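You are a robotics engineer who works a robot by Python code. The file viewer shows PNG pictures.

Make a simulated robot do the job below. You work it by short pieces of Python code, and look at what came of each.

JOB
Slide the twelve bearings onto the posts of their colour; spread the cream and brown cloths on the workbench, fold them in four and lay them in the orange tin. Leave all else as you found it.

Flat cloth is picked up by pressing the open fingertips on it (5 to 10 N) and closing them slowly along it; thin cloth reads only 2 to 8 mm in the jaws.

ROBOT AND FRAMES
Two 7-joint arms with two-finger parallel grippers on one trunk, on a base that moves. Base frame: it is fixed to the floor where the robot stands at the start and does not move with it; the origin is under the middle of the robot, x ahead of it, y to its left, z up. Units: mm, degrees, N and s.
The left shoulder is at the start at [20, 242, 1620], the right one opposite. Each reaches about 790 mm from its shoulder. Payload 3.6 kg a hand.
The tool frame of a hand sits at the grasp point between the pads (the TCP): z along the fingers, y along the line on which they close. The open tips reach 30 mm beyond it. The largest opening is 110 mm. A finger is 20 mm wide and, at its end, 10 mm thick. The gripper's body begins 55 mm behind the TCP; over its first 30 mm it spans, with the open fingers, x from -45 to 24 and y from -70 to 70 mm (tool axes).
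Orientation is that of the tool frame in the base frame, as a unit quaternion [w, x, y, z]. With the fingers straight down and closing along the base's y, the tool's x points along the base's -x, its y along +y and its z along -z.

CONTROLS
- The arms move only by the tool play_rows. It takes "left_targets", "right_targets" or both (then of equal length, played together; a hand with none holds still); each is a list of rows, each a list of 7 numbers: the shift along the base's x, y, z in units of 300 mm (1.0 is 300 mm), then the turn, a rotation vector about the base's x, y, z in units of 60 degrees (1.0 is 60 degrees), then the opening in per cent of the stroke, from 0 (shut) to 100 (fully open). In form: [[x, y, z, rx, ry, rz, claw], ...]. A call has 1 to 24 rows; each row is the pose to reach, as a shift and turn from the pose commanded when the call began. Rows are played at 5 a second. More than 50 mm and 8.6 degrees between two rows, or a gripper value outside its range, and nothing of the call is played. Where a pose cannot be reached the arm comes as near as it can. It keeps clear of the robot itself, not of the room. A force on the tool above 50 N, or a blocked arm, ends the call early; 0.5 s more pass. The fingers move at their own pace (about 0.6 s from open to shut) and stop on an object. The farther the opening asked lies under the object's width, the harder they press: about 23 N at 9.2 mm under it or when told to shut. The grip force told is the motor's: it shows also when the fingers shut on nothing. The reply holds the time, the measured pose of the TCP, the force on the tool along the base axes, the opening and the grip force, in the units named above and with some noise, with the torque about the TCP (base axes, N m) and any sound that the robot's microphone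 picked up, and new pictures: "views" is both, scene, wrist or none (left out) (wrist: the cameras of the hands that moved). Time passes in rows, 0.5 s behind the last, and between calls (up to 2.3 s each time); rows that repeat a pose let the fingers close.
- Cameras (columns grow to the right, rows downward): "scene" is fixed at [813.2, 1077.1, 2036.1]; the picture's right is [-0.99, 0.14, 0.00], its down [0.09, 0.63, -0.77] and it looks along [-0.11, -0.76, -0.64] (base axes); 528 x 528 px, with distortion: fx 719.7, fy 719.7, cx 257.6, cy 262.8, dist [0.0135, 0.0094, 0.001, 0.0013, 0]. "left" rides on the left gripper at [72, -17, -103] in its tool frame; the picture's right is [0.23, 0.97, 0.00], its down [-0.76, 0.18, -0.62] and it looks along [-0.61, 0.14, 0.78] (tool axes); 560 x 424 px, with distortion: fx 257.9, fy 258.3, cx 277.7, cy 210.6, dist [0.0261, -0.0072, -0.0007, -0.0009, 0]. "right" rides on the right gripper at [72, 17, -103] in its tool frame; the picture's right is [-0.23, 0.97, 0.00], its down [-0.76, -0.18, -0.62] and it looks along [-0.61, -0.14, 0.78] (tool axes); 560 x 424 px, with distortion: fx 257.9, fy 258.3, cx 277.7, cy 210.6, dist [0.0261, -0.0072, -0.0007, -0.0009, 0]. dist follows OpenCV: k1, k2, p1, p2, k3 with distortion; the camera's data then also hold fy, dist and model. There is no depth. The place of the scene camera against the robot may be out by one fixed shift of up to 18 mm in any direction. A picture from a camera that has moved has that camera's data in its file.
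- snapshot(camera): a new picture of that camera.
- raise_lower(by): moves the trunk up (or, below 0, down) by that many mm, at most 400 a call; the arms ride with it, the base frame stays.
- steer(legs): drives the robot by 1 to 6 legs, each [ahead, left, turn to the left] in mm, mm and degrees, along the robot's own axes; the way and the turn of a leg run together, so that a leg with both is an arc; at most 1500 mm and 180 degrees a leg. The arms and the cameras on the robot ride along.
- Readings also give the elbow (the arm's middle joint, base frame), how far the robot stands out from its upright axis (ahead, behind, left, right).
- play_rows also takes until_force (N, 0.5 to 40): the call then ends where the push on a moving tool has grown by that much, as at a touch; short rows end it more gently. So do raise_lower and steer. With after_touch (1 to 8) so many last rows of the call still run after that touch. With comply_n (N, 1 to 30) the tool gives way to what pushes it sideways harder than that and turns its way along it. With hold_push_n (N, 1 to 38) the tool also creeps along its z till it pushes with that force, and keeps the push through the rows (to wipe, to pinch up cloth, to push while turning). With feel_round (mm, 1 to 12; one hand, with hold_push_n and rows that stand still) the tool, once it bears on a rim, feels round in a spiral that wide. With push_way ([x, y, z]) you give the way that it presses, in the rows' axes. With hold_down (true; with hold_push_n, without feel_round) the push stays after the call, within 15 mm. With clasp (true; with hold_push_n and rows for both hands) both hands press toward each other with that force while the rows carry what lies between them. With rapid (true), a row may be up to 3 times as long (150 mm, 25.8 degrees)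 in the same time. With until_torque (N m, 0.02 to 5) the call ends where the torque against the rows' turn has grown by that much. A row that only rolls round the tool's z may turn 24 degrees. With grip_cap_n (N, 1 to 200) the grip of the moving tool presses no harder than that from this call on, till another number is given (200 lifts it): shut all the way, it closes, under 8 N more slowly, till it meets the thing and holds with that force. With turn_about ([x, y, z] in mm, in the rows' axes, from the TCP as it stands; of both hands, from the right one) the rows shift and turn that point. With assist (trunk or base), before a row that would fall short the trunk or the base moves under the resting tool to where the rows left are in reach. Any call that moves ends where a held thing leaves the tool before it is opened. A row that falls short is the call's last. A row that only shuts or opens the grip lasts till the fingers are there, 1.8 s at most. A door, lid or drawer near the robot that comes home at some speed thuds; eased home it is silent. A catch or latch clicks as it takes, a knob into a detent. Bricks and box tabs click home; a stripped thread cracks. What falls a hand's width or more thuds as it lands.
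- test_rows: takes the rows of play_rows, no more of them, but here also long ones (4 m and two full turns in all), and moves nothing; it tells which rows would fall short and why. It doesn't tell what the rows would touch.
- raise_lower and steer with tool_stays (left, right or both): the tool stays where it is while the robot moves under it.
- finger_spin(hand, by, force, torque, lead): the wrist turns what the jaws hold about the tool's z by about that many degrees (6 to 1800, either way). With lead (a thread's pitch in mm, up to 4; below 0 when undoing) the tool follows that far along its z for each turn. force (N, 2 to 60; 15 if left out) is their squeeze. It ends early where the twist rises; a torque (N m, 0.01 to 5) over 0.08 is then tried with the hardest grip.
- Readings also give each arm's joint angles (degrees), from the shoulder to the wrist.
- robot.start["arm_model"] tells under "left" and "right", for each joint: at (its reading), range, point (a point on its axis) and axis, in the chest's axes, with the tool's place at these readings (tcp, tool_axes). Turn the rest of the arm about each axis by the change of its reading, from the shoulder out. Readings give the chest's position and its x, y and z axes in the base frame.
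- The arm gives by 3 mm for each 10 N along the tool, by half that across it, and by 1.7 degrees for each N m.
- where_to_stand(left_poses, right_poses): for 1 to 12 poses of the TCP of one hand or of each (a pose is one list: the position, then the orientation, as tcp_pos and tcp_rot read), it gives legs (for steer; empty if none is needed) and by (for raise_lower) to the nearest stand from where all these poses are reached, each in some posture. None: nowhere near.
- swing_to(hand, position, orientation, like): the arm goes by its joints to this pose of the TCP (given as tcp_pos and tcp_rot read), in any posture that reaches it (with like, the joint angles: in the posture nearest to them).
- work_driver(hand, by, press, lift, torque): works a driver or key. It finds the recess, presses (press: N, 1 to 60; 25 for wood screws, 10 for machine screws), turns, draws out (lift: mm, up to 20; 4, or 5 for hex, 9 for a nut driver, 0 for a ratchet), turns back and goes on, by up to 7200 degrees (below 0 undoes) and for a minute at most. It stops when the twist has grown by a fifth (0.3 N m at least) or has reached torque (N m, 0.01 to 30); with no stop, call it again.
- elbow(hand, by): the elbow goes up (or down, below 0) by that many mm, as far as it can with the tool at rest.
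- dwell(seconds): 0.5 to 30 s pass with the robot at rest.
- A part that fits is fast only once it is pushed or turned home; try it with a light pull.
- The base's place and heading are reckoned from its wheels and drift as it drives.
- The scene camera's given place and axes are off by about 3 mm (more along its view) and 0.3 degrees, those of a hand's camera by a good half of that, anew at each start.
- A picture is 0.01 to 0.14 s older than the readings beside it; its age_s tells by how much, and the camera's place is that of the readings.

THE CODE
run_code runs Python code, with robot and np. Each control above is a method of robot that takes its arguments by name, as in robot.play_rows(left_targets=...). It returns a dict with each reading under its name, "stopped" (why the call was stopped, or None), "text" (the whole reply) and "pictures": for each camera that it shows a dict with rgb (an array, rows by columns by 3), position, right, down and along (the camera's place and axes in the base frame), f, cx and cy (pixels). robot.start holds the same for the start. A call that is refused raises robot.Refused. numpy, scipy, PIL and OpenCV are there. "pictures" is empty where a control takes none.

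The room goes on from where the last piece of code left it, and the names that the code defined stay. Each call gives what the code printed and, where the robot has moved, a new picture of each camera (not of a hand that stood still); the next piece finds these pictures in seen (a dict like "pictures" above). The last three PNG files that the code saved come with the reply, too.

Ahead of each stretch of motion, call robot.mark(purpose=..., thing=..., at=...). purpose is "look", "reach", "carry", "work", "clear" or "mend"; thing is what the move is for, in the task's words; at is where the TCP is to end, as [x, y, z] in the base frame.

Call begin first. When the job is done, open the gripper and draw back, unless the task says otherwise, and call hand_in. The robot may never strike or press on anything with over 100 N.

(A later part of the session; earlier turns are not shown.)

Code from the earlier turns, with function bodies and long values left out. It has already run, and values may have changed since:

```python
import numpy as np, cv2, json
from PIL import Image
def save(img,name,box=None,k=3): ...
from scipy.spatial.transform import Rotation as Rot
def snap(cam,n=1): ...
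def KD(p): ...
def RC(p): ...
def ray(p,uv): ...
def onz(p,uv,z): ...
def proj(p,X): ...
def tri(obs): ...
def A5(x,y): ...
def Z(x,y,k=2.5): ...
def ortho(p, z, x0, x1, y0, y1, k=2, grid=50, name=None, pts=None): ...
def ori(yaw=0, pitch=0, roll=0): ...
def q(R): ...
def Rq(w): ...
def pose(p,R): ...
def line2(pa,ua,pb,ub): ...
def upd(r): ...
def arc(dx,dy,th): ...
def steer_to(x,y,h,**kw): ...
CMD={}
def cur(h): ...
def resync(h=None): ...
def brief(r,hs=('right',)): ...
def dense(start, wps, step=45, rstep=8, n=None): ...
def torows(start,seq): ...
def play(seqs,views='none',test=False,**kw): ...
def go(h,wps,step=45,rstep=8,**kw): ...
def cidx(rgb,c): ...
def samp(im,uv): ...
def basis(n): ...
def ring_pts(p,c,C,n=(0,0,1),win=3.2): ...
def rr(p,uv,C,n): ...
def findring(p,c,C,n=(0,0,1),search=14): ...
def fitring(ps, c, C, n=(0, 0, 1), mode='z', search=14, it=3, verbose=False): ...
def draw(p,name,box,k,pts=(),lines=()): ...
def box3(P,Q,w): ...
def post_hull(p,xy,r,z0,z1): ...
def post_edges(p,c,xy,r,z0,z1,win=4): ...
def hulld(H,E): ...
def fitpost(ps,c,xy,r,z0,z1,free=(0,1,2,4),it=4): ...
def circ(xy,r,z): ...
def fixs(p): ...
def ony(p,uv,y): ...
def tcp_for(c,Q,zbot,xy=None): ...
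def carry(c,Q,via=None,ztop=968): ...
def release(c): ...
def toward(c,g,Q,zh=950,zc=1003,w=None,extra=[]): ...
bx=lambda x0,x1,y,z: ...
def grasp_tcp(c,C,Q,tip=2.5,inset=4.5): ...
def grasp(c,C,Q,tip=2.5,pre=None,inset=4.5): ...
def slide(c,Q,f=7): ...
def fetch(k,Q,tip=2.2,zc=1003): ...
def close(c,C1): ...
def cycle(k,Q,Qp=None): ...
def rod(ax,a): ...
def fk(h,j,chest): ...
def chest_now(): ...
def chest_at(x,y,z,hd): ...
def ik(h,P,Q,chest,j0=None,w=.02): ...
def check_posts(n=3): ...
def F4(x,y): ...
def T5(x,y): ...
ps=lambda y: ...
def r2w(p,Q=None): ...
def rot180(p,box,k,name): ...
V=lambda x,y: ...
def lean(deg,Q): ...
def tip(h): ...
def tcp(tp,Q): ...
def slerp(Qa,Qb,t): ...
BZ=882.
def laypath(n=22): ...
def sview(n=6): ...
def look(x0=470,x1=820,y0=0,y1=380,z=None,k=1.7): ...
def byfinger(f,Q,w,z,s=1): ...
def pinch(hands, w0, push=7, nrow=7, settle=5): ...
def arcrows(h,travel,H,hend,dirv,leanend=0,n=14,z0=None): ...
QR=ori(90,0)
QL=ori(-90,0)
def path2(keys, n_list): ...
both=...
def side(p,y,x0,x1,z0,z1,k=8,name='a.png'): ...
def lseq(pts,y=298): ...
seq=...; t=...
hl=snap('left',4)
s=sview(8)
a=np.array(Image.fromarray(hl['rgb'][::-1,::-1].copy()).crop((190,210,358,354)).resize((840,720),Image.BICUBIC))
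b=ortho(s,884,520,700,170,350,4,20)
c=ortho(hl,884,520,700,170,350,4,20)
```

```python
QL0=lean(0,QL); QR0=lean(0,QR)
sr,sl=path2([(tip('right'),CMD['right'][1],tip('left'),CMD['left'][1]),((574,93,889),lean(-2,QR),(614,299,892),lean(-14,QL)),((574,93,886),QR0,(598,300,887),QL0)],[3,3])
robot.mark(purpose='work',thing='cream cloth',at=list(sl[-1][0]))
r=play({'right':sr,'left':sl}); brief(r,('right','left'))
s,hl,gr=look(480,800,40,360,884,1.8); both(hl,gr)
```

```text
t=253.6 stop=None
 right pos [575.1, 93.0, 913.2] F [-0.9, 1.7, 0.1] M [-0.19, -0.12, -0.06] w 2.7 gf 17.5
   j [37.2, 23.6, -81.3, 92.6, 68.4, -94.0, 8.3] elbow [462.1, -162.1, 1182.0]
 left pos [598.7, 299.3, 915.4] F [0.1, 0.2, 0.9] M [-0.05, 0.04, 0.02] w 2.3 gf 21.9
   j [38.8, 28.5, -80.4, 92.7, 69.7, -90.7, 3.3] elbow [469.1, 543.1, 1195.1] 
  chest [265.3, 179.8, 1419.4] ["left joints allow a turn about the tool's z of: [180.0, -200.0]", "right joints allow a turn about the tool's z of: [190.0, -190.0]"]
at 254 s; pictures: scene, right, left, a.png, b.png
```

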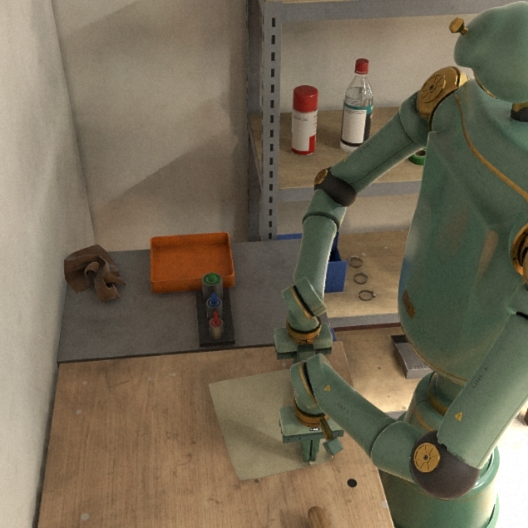

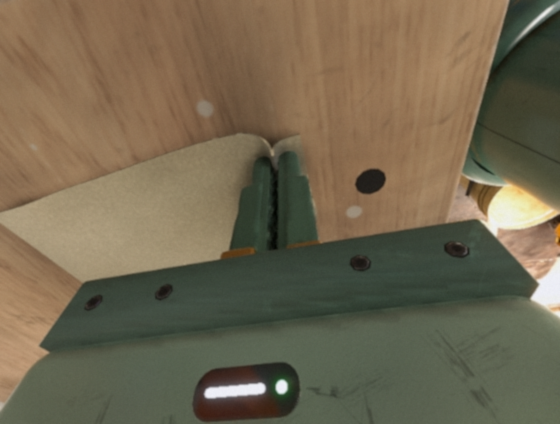

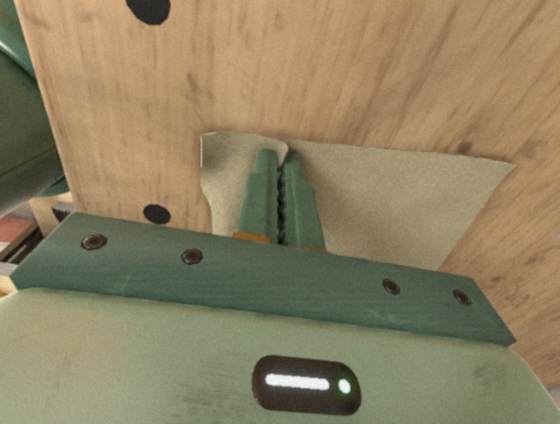

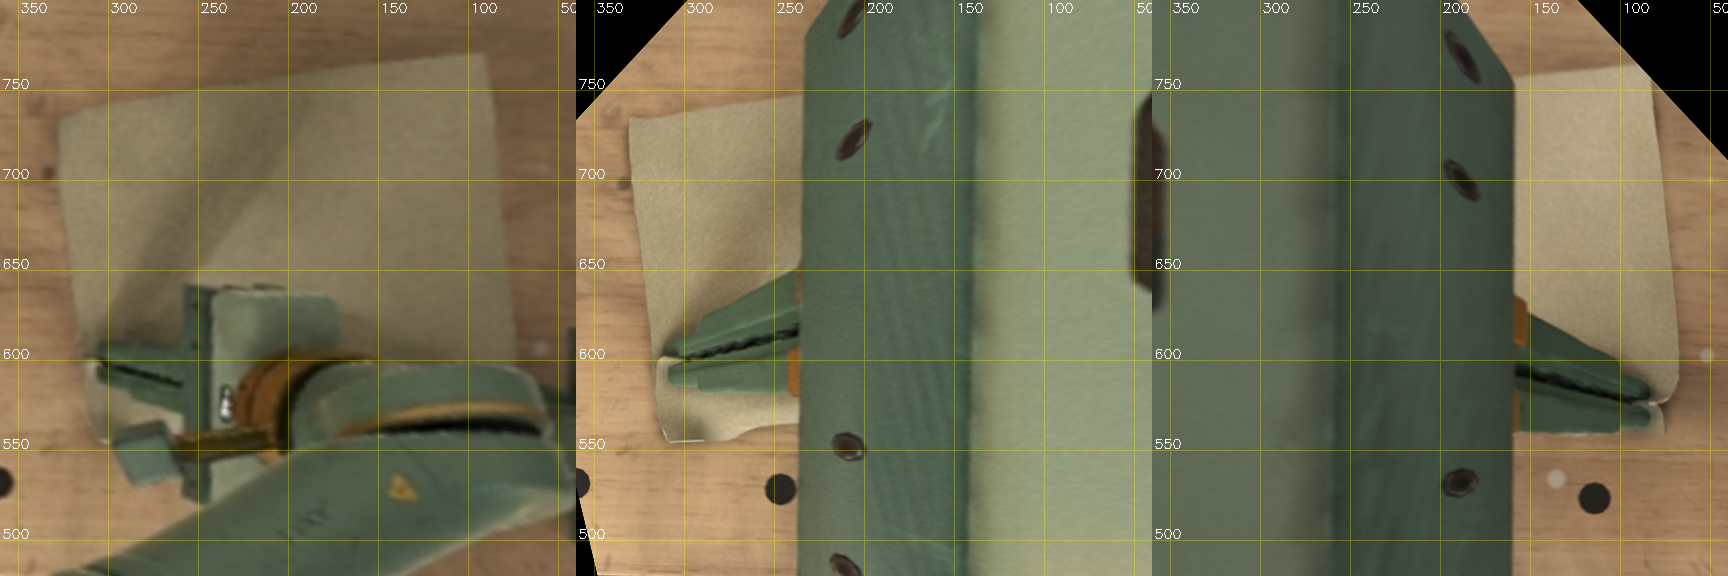

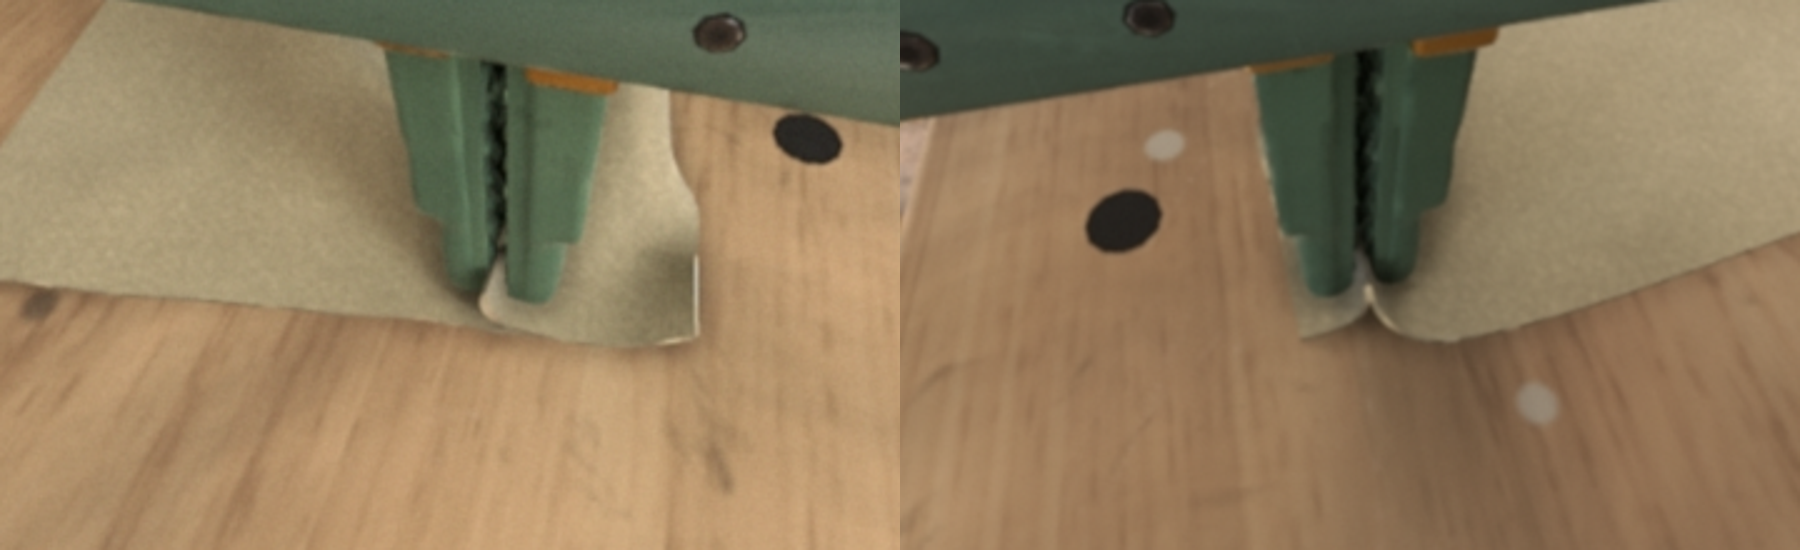

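```python
PR=CMD['right'][0].copy(); PL=CMD['left'][0].copy()
n=6
sr=[(PR+[0,0,-1],QR0,0)]+[(PR+[0,0,-2],QR0,0)]*2+[(PR+np.array([-18*i/n,-1*i/n,-2]),QR0,3+35*i/n) for i in range(1,n+1)]
sl=[(PL+[0,0,-2],QL0,0)]+[(PL+[0,0,-4],QL0,0)]*2+[(PL+np.array([-26*i/n,-1*i/n,-4]),QL0,3+51*i/n) for i in range(1,n+1)]
robot.mark(purpose='work',thing='cream cloth',at=list(sl[-1][0]))
r=play({'right':sr,'left':sl},hold_push_n=5); brief(r,('right','left'))
CMD['right'][2]=38; CMD['left'][2]=54
s,hl,gr=look(480,800,40,360,884,1.8); both(hl,gr)
```

```text
t=255.9 stop=None
 right pos [557.8, 92.2, 912.5] F [-0.3, 1.8, 2.6] M [-0.16, -0.26, -0.03] w 37.8 gf 0.1
   j [35.9, 24.7, -82.2, 95.7, 67.0, -94.8, 10.9] elbow [454.0, -168.1, 1179.1]
 left pos [573.6, 298.4, 912.8] F [0.6, 0.2, 3.7] M [-0.07, 0.01, 0.03] w 53.4 gf 0.0
   j [36.8, 29.8, -81.5, 96.7, 67.8, -91.7, 6.9] elbow [459.1, 550.1, 1190.0] 
  chest [265.6, 179.6, 1419.4] ["left joints allow a turn about the tool's z of: [190.0, -200.0]", "right joints allow a turn about the tool's z of: [190.0, -190.0]"]
at 256 s; pictures: scene, right, left, a.png, b.png
```

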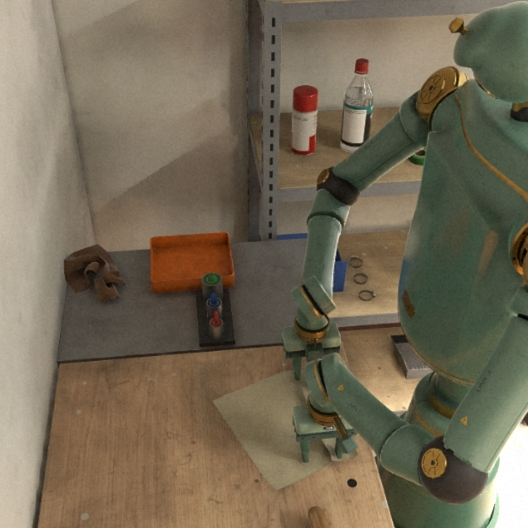

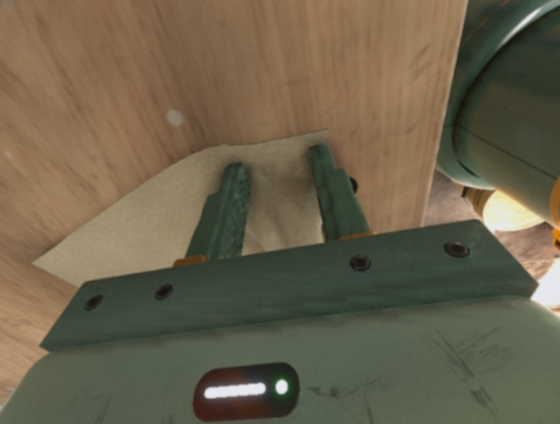

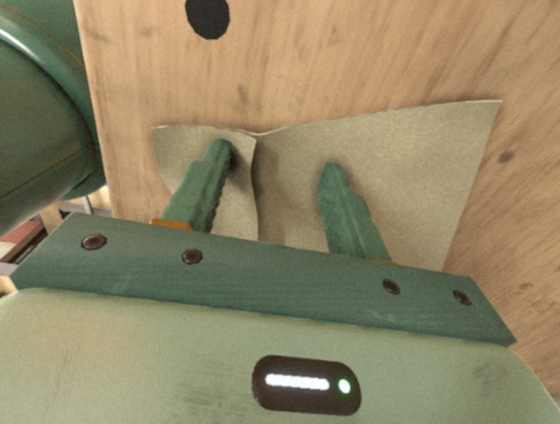

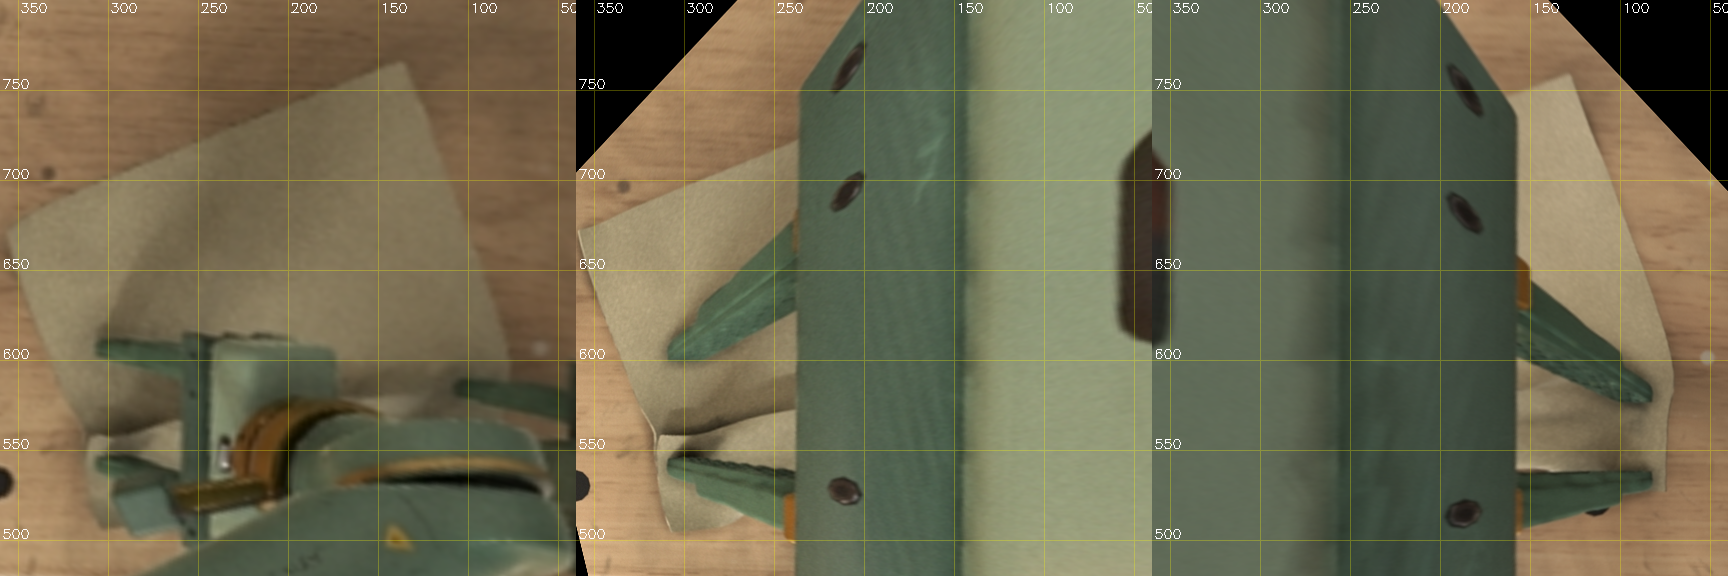

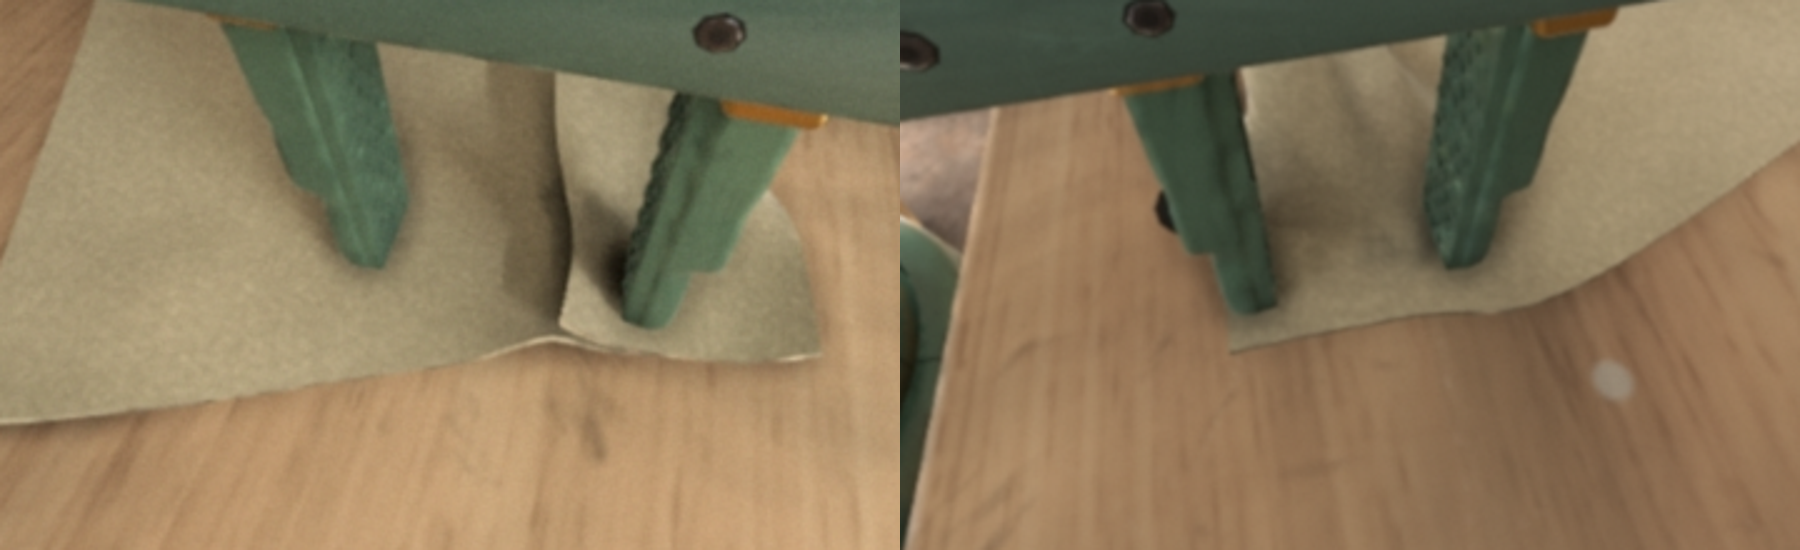

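```python
PL=CMD['left'][0].copy()
P1=np.array([545.,296,914])
seq=[(PL+[-3,0,9],QL0,54),(np.array([556,297,924.]),QL0,53),(P1+[1,0,7],QL0,52),(P1,QL0,52)]
play({'left':seq},test=True)
robot.mark(purpose='mend',thing='cream cloth',at=[571,295,912])
r=play({'left':seq})
n=6
seq=[(P1+[0,0,-1.5],QL0,52)]*4+[(P1+np.array([27*i/n,-1*i/n,-1.5]),QL0,52+54*i/n) for i in range(1,n+1)]
r=play({'left':seq},hold_push_n=7); brief(r,('right','left'))
CMD['left'][2]=106
s,hl,gr=look(480,800,40,360,884,1.8); both(hl,gr)
```

```text
TEST 4 every row is in reach
t=259.4 stop=None
 right pos [556.8, 91.8, 912.4] F [-0.1, 2.0, 2.3] M [-0.18, -0.2, -0.03] w 37.8 gf 0.0
   j [35.8, 24.7, -82.2, 95.8, 67.0, -94.9, 11.0] elbow [454.0, -168.1, 1179.1]
 left pos [570.6, 295.4, 911.1] F [-2.0, 0.0, 6.6] M [0.0, -0.1, 0.02] w 106.5 gf 0.1
   j [36.5, 29.4, -81.7, 96.5, 67.4, -91.5, 7.3] elbow [458.1, 548.0, 1189.2] 
  chest [265.4, 179.8, 1419.2] ["left joints allow a turn about the tool's z of: [190.0, -200.0]"]
at 259 s; pictures: scene, left, a.png, b.png
```

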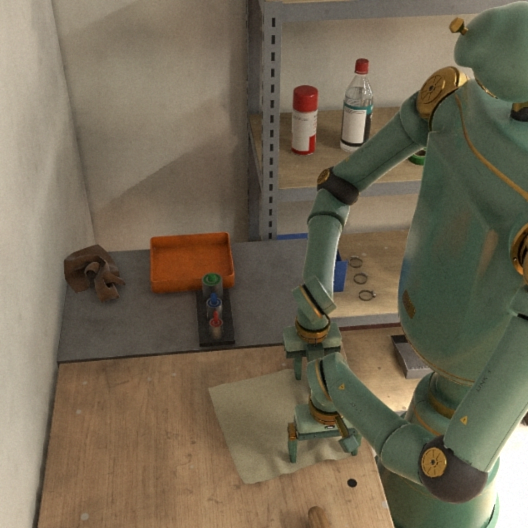

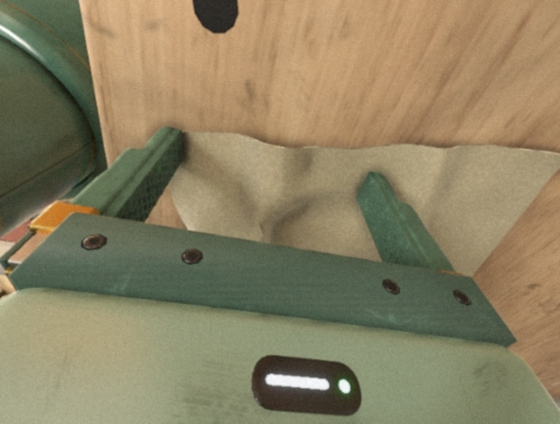

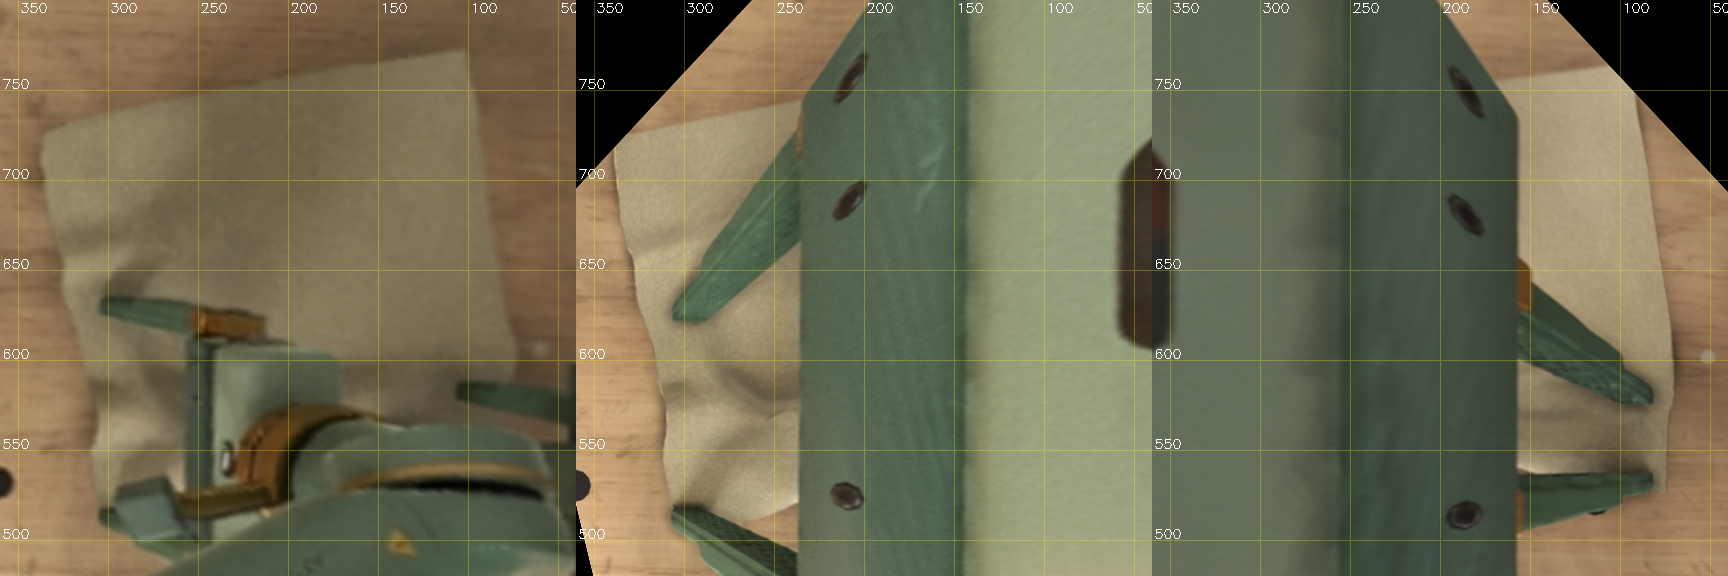

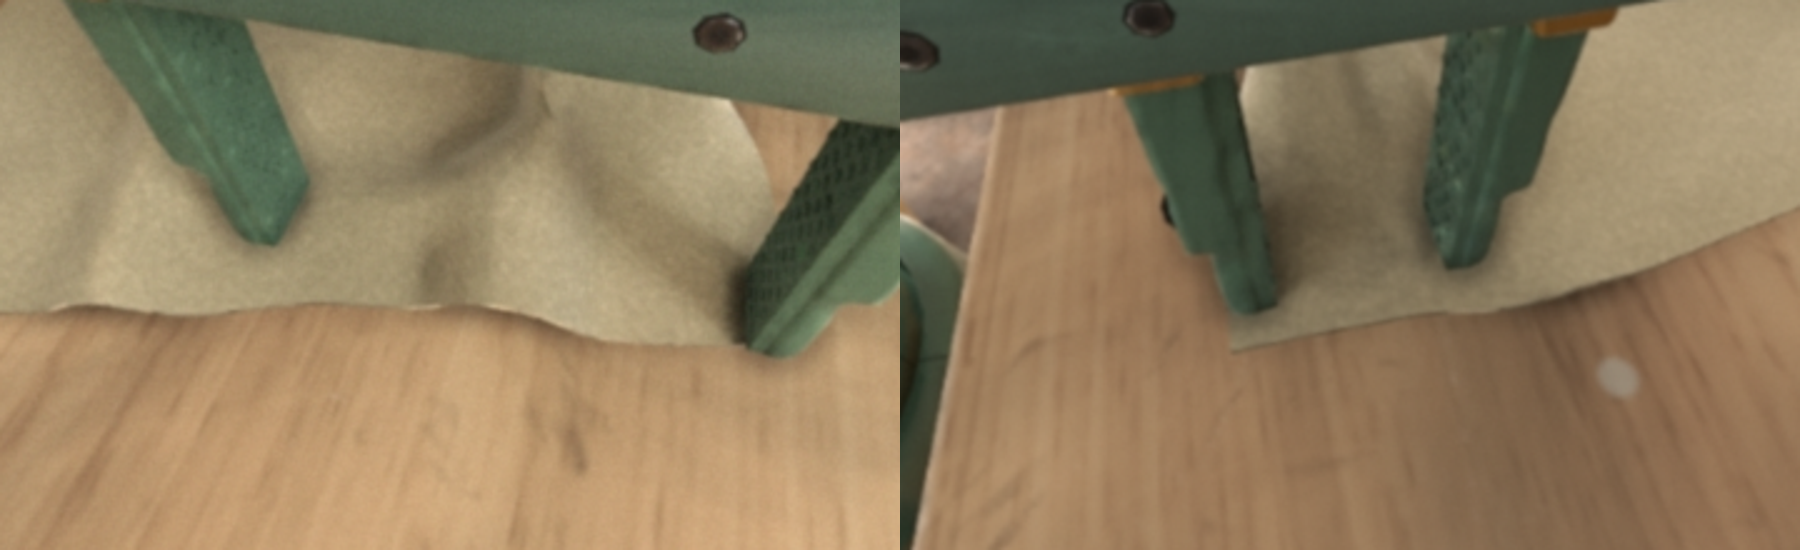

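```python
PR=CMD['right'][0].copy(); PL=CMD['left'][0].copy()
QRa=Rot.from_euler('z',8,degrees=True)*QR; QLa=Rot.from_euler('z',8,degrees=True)*QL
sr=dense(CMD['right'],[(PR+[0,0,14],None,38),(PR+[20,-3,50],None,42),((640,85,1005),QRa,46)])
sl=dense(CMD['left'],[(PL+[0,0,14],None,106),(PL+[15,5,50],None,80),((622,320,1005),QLa,46)])
robot.mark(purpose='clear',thing='cream cloth',at=[622,320,1005])
r=play({'right':sr,'left':sl}); brief(r,('right','left'))
s,hl,gr=look(470,810,40,360,884,1.8)
```

```text
t=260.7 stop=None
 right pos [639.5, 85.4, 1003.7] F [-1.0, 1.6, -1.2] M [-0.19, -0.16, -0.05] w 45.6 gf 0.0
   j [49.1, 24.6, -77.1, 95.3, 86.0, -106.3, 2.3] elbow [505.9, -168.0, 1226.0]
 left pos [623.1, 320.3, 1003.4] F [-0.2, 0.4, 0.8] M [-0.05, -0.03, 0.01] w 46.4 gf 0.0
   j [46.8, 34.7, -76.4, 103.6, 85.3, -103.3, 16.8] elbow [488.9, 574.0, 1234.0] 
  chest [266.5, 180.0, 1419.4] ["left joints allow a turn about the tool's z of: [190.0, -150.0]", "right joints allow a turn about the tool's z of: [170.0, -170.0]"]
at 261 s; pictures: scene, right, left, a.png
```

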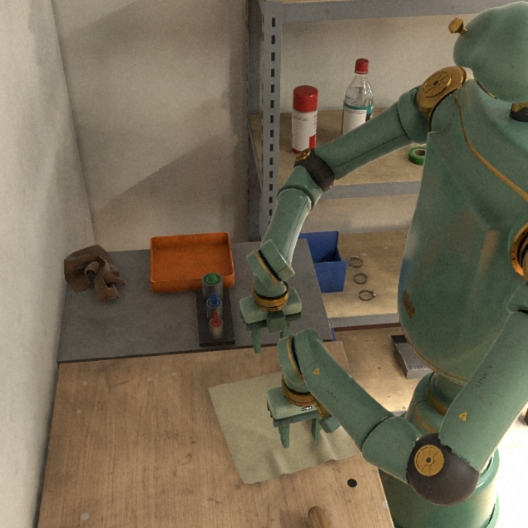

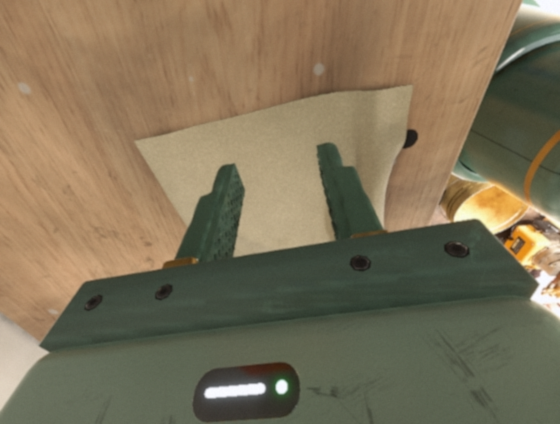

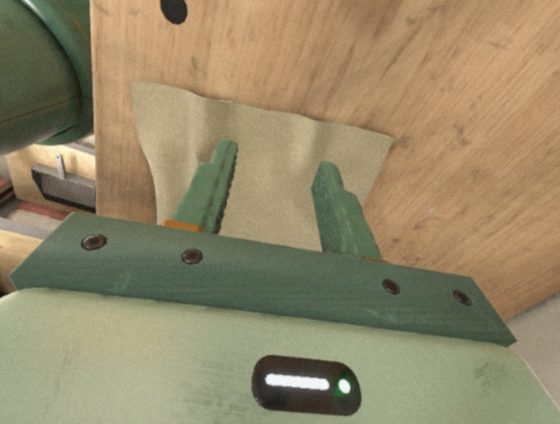

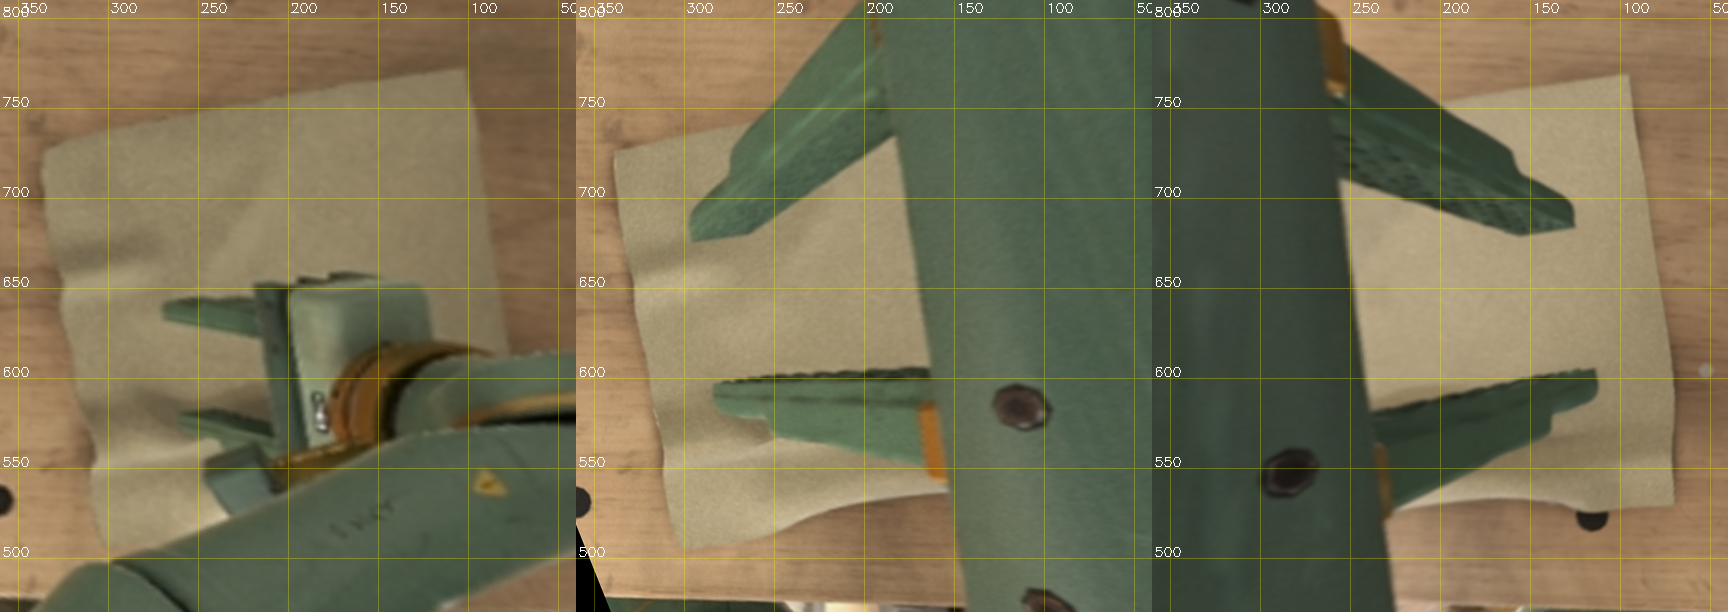

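```python
a=Image.fromarray(hl['rgb']).crop((110,60,410,260)).resize((1050,700),Image.BICUBIC).rotate(180); b=Image.fromarray(gr['rgb']).crop((120,60,440,273)).resize((1050,700),Image.BICUBIC).rotate(180)
Image.fromarray(np.hstack([np.array(a),np.array(b)])).save('b.png')
print(hl['position'],gr['position'])
Image.fromarray(np.hstack([ortho(q_,884,480,640,50,330,3.5,20) for q_ in(hl,gr)])).save('a.png')
```

```text
[ 597.7  390.1 1106.9] [ 634.2   11.5 1107.2]
at 261 s; pictures: a.png
```

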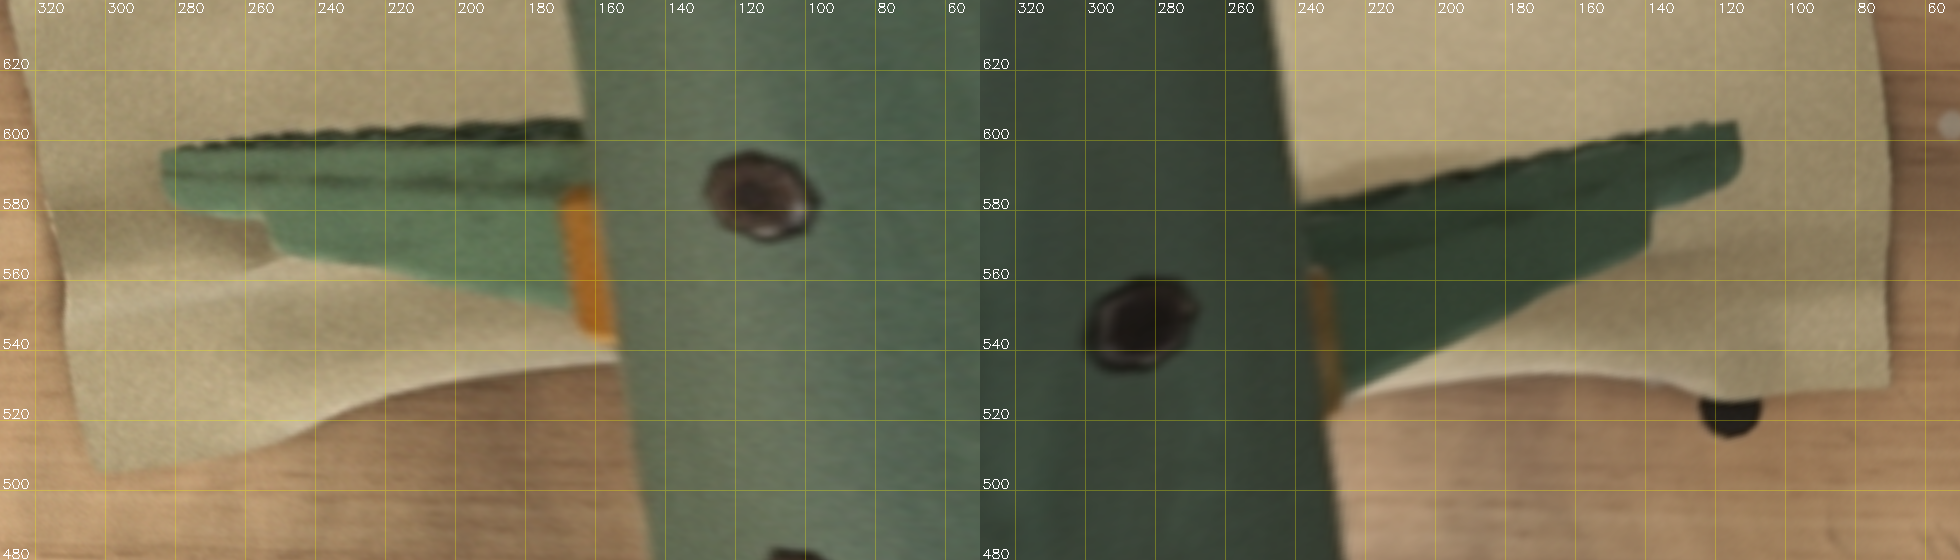

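```python
pts=np.array([(726,338),(700,336),(655,327),(620,322),(580,314),(550,311),(505,302),(510,260),(522,235),(531,205),(535,170),(531,137),(526,117),(530,73),(590,73),(640,79),(700,88),(768,98),(755,192),(741,265)],float)
A=abs(np.sum(pts[:,0]*np.roll(pts[:,1],-1)-pts[:,1]*np.roll(pts[:,0],-1)))/2; print(A,A/240**2)
QRa=Rot.from_euler('z',8.5,degrees=True)*QR; QLa=Rot.from_euler('z',9,degrees=True)*QL
tR=np.array([647.5,93.3,882]); tL=np.array([616,307,882.]); D=np.linalg.norm(tR-tL); print(D)
def foldkeys(tR,tL,QRa,QLa,D,yc=200,xt=750,H=101,ln=35):
    def k(x,z,l,Dd=D): return ((x,yc-Dd/2,z),lean(l,QR),(x,yc+Dd/2,z),lean(l,QL))
    k0=(tR,QRa,tL,QLa)
    k1=(tR+[6,0,30],QRa,tL+[10,0,30],QLa)
    xm=(tR[0]+tL[0])/2
    up=[k0,k1,k(xm+55,BZ+90,8),k(xt,BZ+H+22,20)]
    down=[up[-1],k(xt-4,BZ+H,26),k(xt-45,BZ+H-35,ln),k(xt-90,BZ+35,ln),k(xt-112,BZ+10,ln)]
    return up,down
up,down=foldkeys(tR,tL,QRa,QLa,D)
sr,sl=path2(up+down[1:],[2,3,3,2,3,3,2])
play({'right':[(tcp(tR,QRa),QRa,44)]+sr,'left':[(tcp(tL,QLa),QLa,44)]+sl},test=True)
```

```text
54781.0 0.9510590277777777
216.00912017782952
TEST 19 every row is in reach
at 261 s; pictures: scene
```

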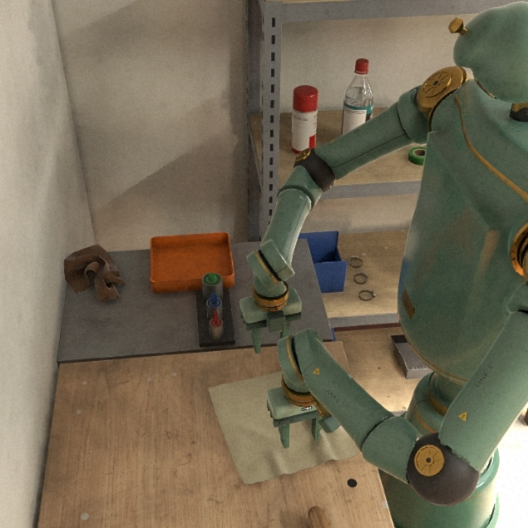

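```python
robot.mark(purpose='reach',thing='cream cloth',at=[647.5,93.3,912])
r=pinch({'right':(np.array([647.5,93.3,914]),QRa,(0,0,0)),'left':(np.array([616,307,914.]),QLa,(0,0,0))},44,settle=4)
s,hl,gr=look(470,810,40,360,884,1.8); both(hl,gr)
```

```text
t=269.3 stop=None
 right pos [647.0, 93.4, 912.4] F [-0.4, 2.0, 5.9] M [-0.2, -0.21, -0.04] w 7.0 gf 2.1
   j [42.3, 17.6, -77.8, 76.7, 72.4, -90.3, -13.0] elbow [489.0, -131.1, 1193.0]
 left pos [616.7, 307.0, 911.5] F [-0.3, 0.3, 9.1] M [0.1, -0.08, 0.02] w 2.7 gf 17.2
   j [38.9, 27.7, -77.9, 88.2, 71.0, -89.8, 7.6] elbow [471.0, 538.9, 1194.1] 
  chest [265.2, 179.8, 1419.4] ["left joints allow a turn about the tool's z of: [180.0, -190.0]", "right joints allow a turn about the tool's z of: [210.0, -160.0]"]
at 269 s; pictures: scene, right, left, a.png, b.png
```

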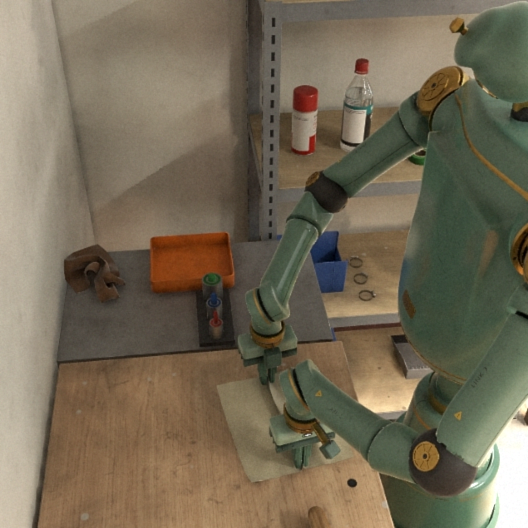

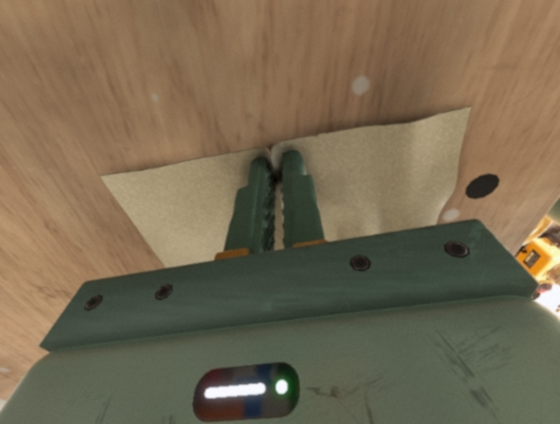

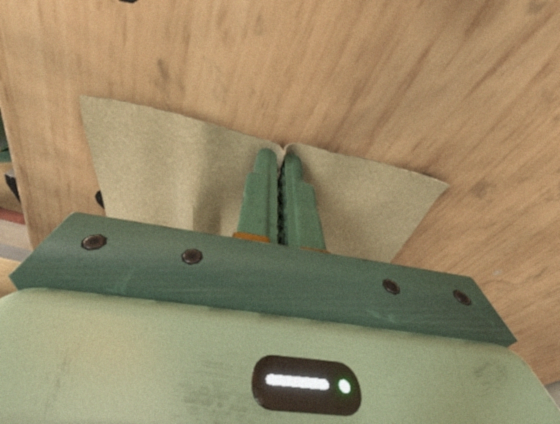

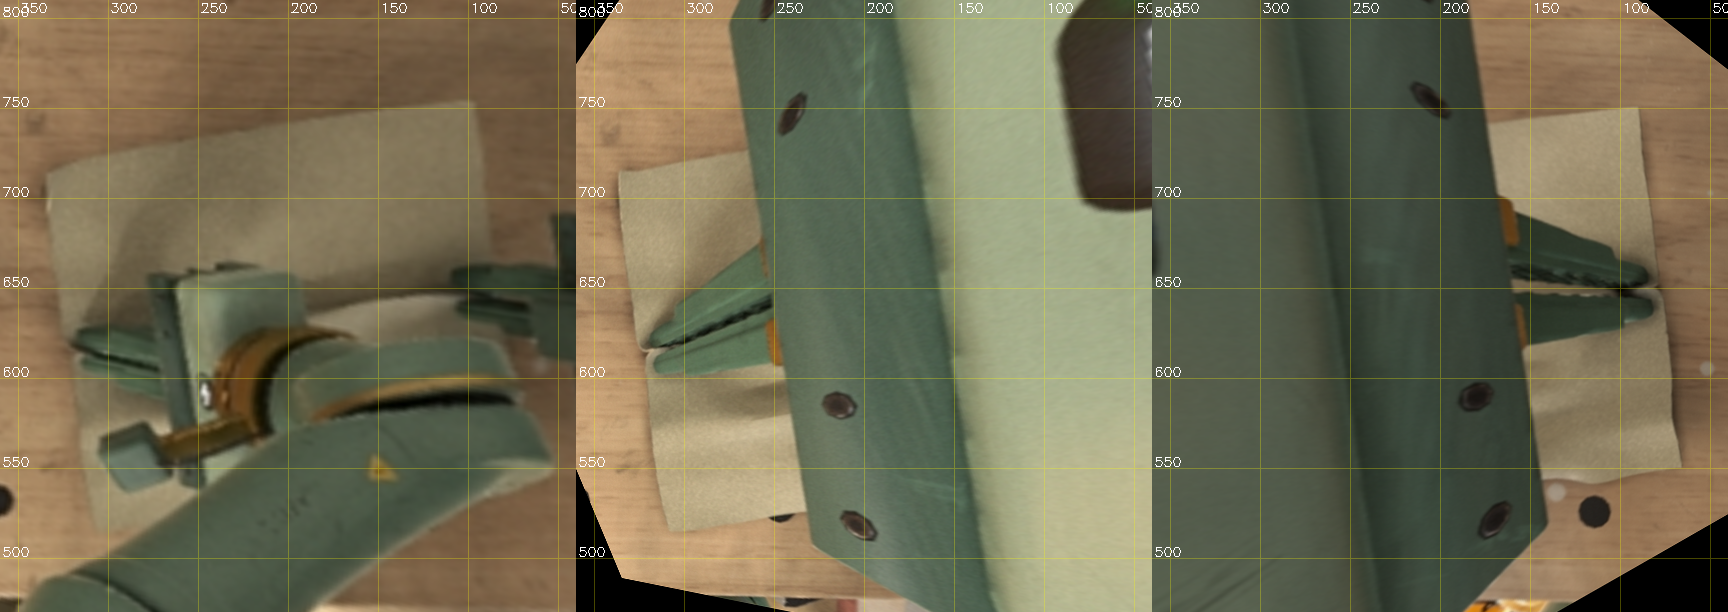

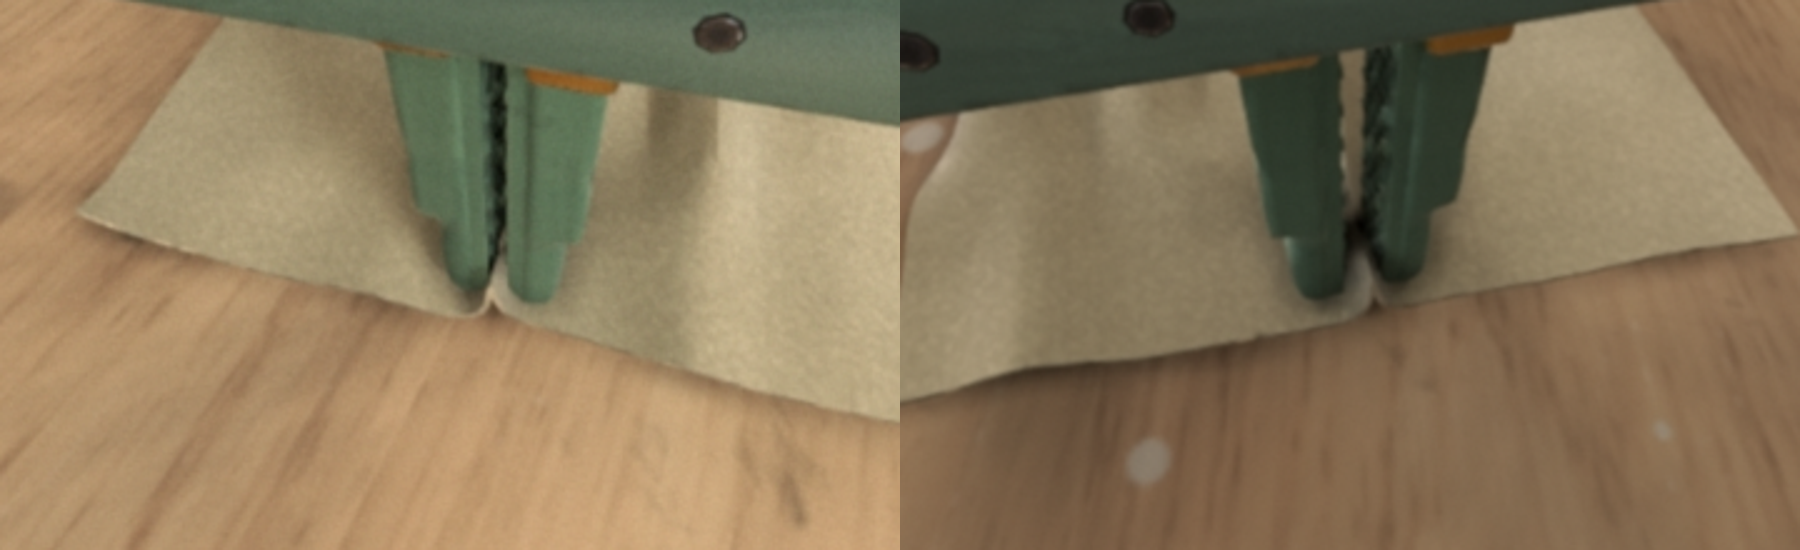

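```python
r=robot.snapshot(camera='right'); print({k:v for k,v in r.items() if k not in('pictures','text')})
print(gr['r'].get('right_width'),gr['r'].get('right_gripper_force'))
```

```text
{'stopped': None, 'taken': ''}
None None
at 269 s; pictures: none, as the robot has not moved
```

```python
tR=tip('right'); tL=tip('left'); D=np.linalg.norm((tR-tL)[:2])-1.5; print(tR,tL,D)
up,down=foldkeys(tR,tL,QRa,QLa,D)
sr,sl=path2(up,[2,3,3])
robot.mark(purpose='work',thing='cream cloth',at=list(sr[-1][0]))
r=play({'right':[(CMD['right'][0]+[0,0,1],QRa,0)],'left':[(CMD['left'][0]+[0,0,1.5],QLa,0)]}); brief(r,('right','left'))
if r['right_width']<5 and r['right_width']>1:
    r=play({'right':sr,'left':sl}); brief(r,('right','left'))
s=sview(); hl=snap('left',3); gr=snap('right',3)
save(s['rgb'],'a.png',(150,300,350,500),5)
```

```text
[646.92  93.39 882.4 ] [616.66 306.95 881.5 ] 214.19319458794078
t=269.8 stop=None
 right pos [647.0, 93.3, 912.4] F [-1.2, 2.3, 6.6] M [-0.23, -0.22, -0.03] w 7.0 gf 2.0
   j [42.2, 17.8, -77.7, 77.0, 72.1, -90.2, -12.5] elbow [488.1, -132.1, 1193.1]
 left pos [616.4, 307.1, 911.6] F [0.3, -0.2, 3.7] M [0.02, -0.1, 0.02] w 2.7 gf 17.6
   j [38.9, 27.8, -77.9, 88.4, 71.1, -89.9, 7.7] elbow [471.1, 540.1, 1194.2] 
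  chest [265.5, 179.9, 1419.3] ["left joints allow a turn about the tool's z of: [180.0, -190.0]", "right joints allow a turn about the tool's z of: [210.0, -160.0]"]
at 270 s; pictures: scene, a.png
```

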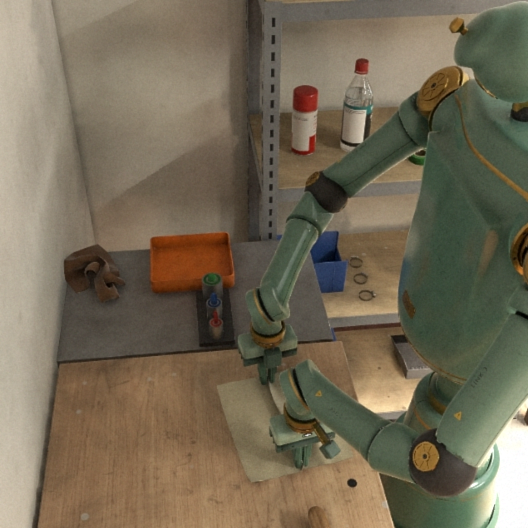

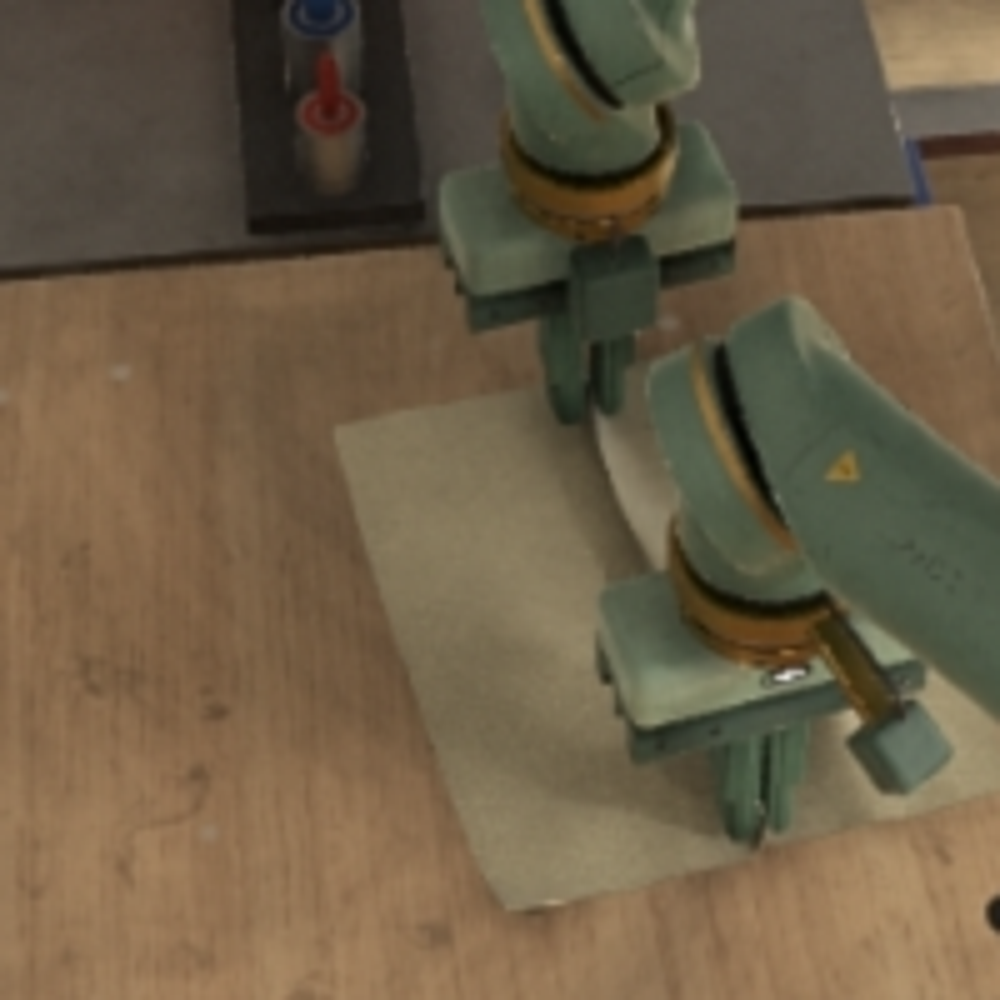

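```python
P=CMD['right'][0].copy()
robot.mark(purpose='mend',thing='cream cloth',at=list(P))
r=play({'right':[(P,QRa,10),(P,QRa,0)]}); brief(r,('right','left'))
```

```text
t=275.8 stop=None
 right pos [647.4, 93.3, 912.8] F [-1.1, 1.4, -0.2] M [-0.17, -0.13, -0.04] w 2.7 gf 10.8
   j [42.2, 17.8, -77.8, 77.0, 72.1, -90.3, -12.4] elbow [489.0, -132.1, 1193.1]
 left pos [616.5, 307.0, 911.6] F [-0.2, 0.0, 4.6] M [0.03, -0.12, 0.01] w 2.7 gf 17.3
   j [38.9, 27.8, -77.9, 88.3, 71.1, -89.9, 7.7] elbow [471.1, 540.1, 1194.2] 
  chest [265.9, 179.6, 1419.2] ["right joints allow a turn about the tool's z of: [210.0, -160.0]"]
at 276 s; pictures: scene, right
```

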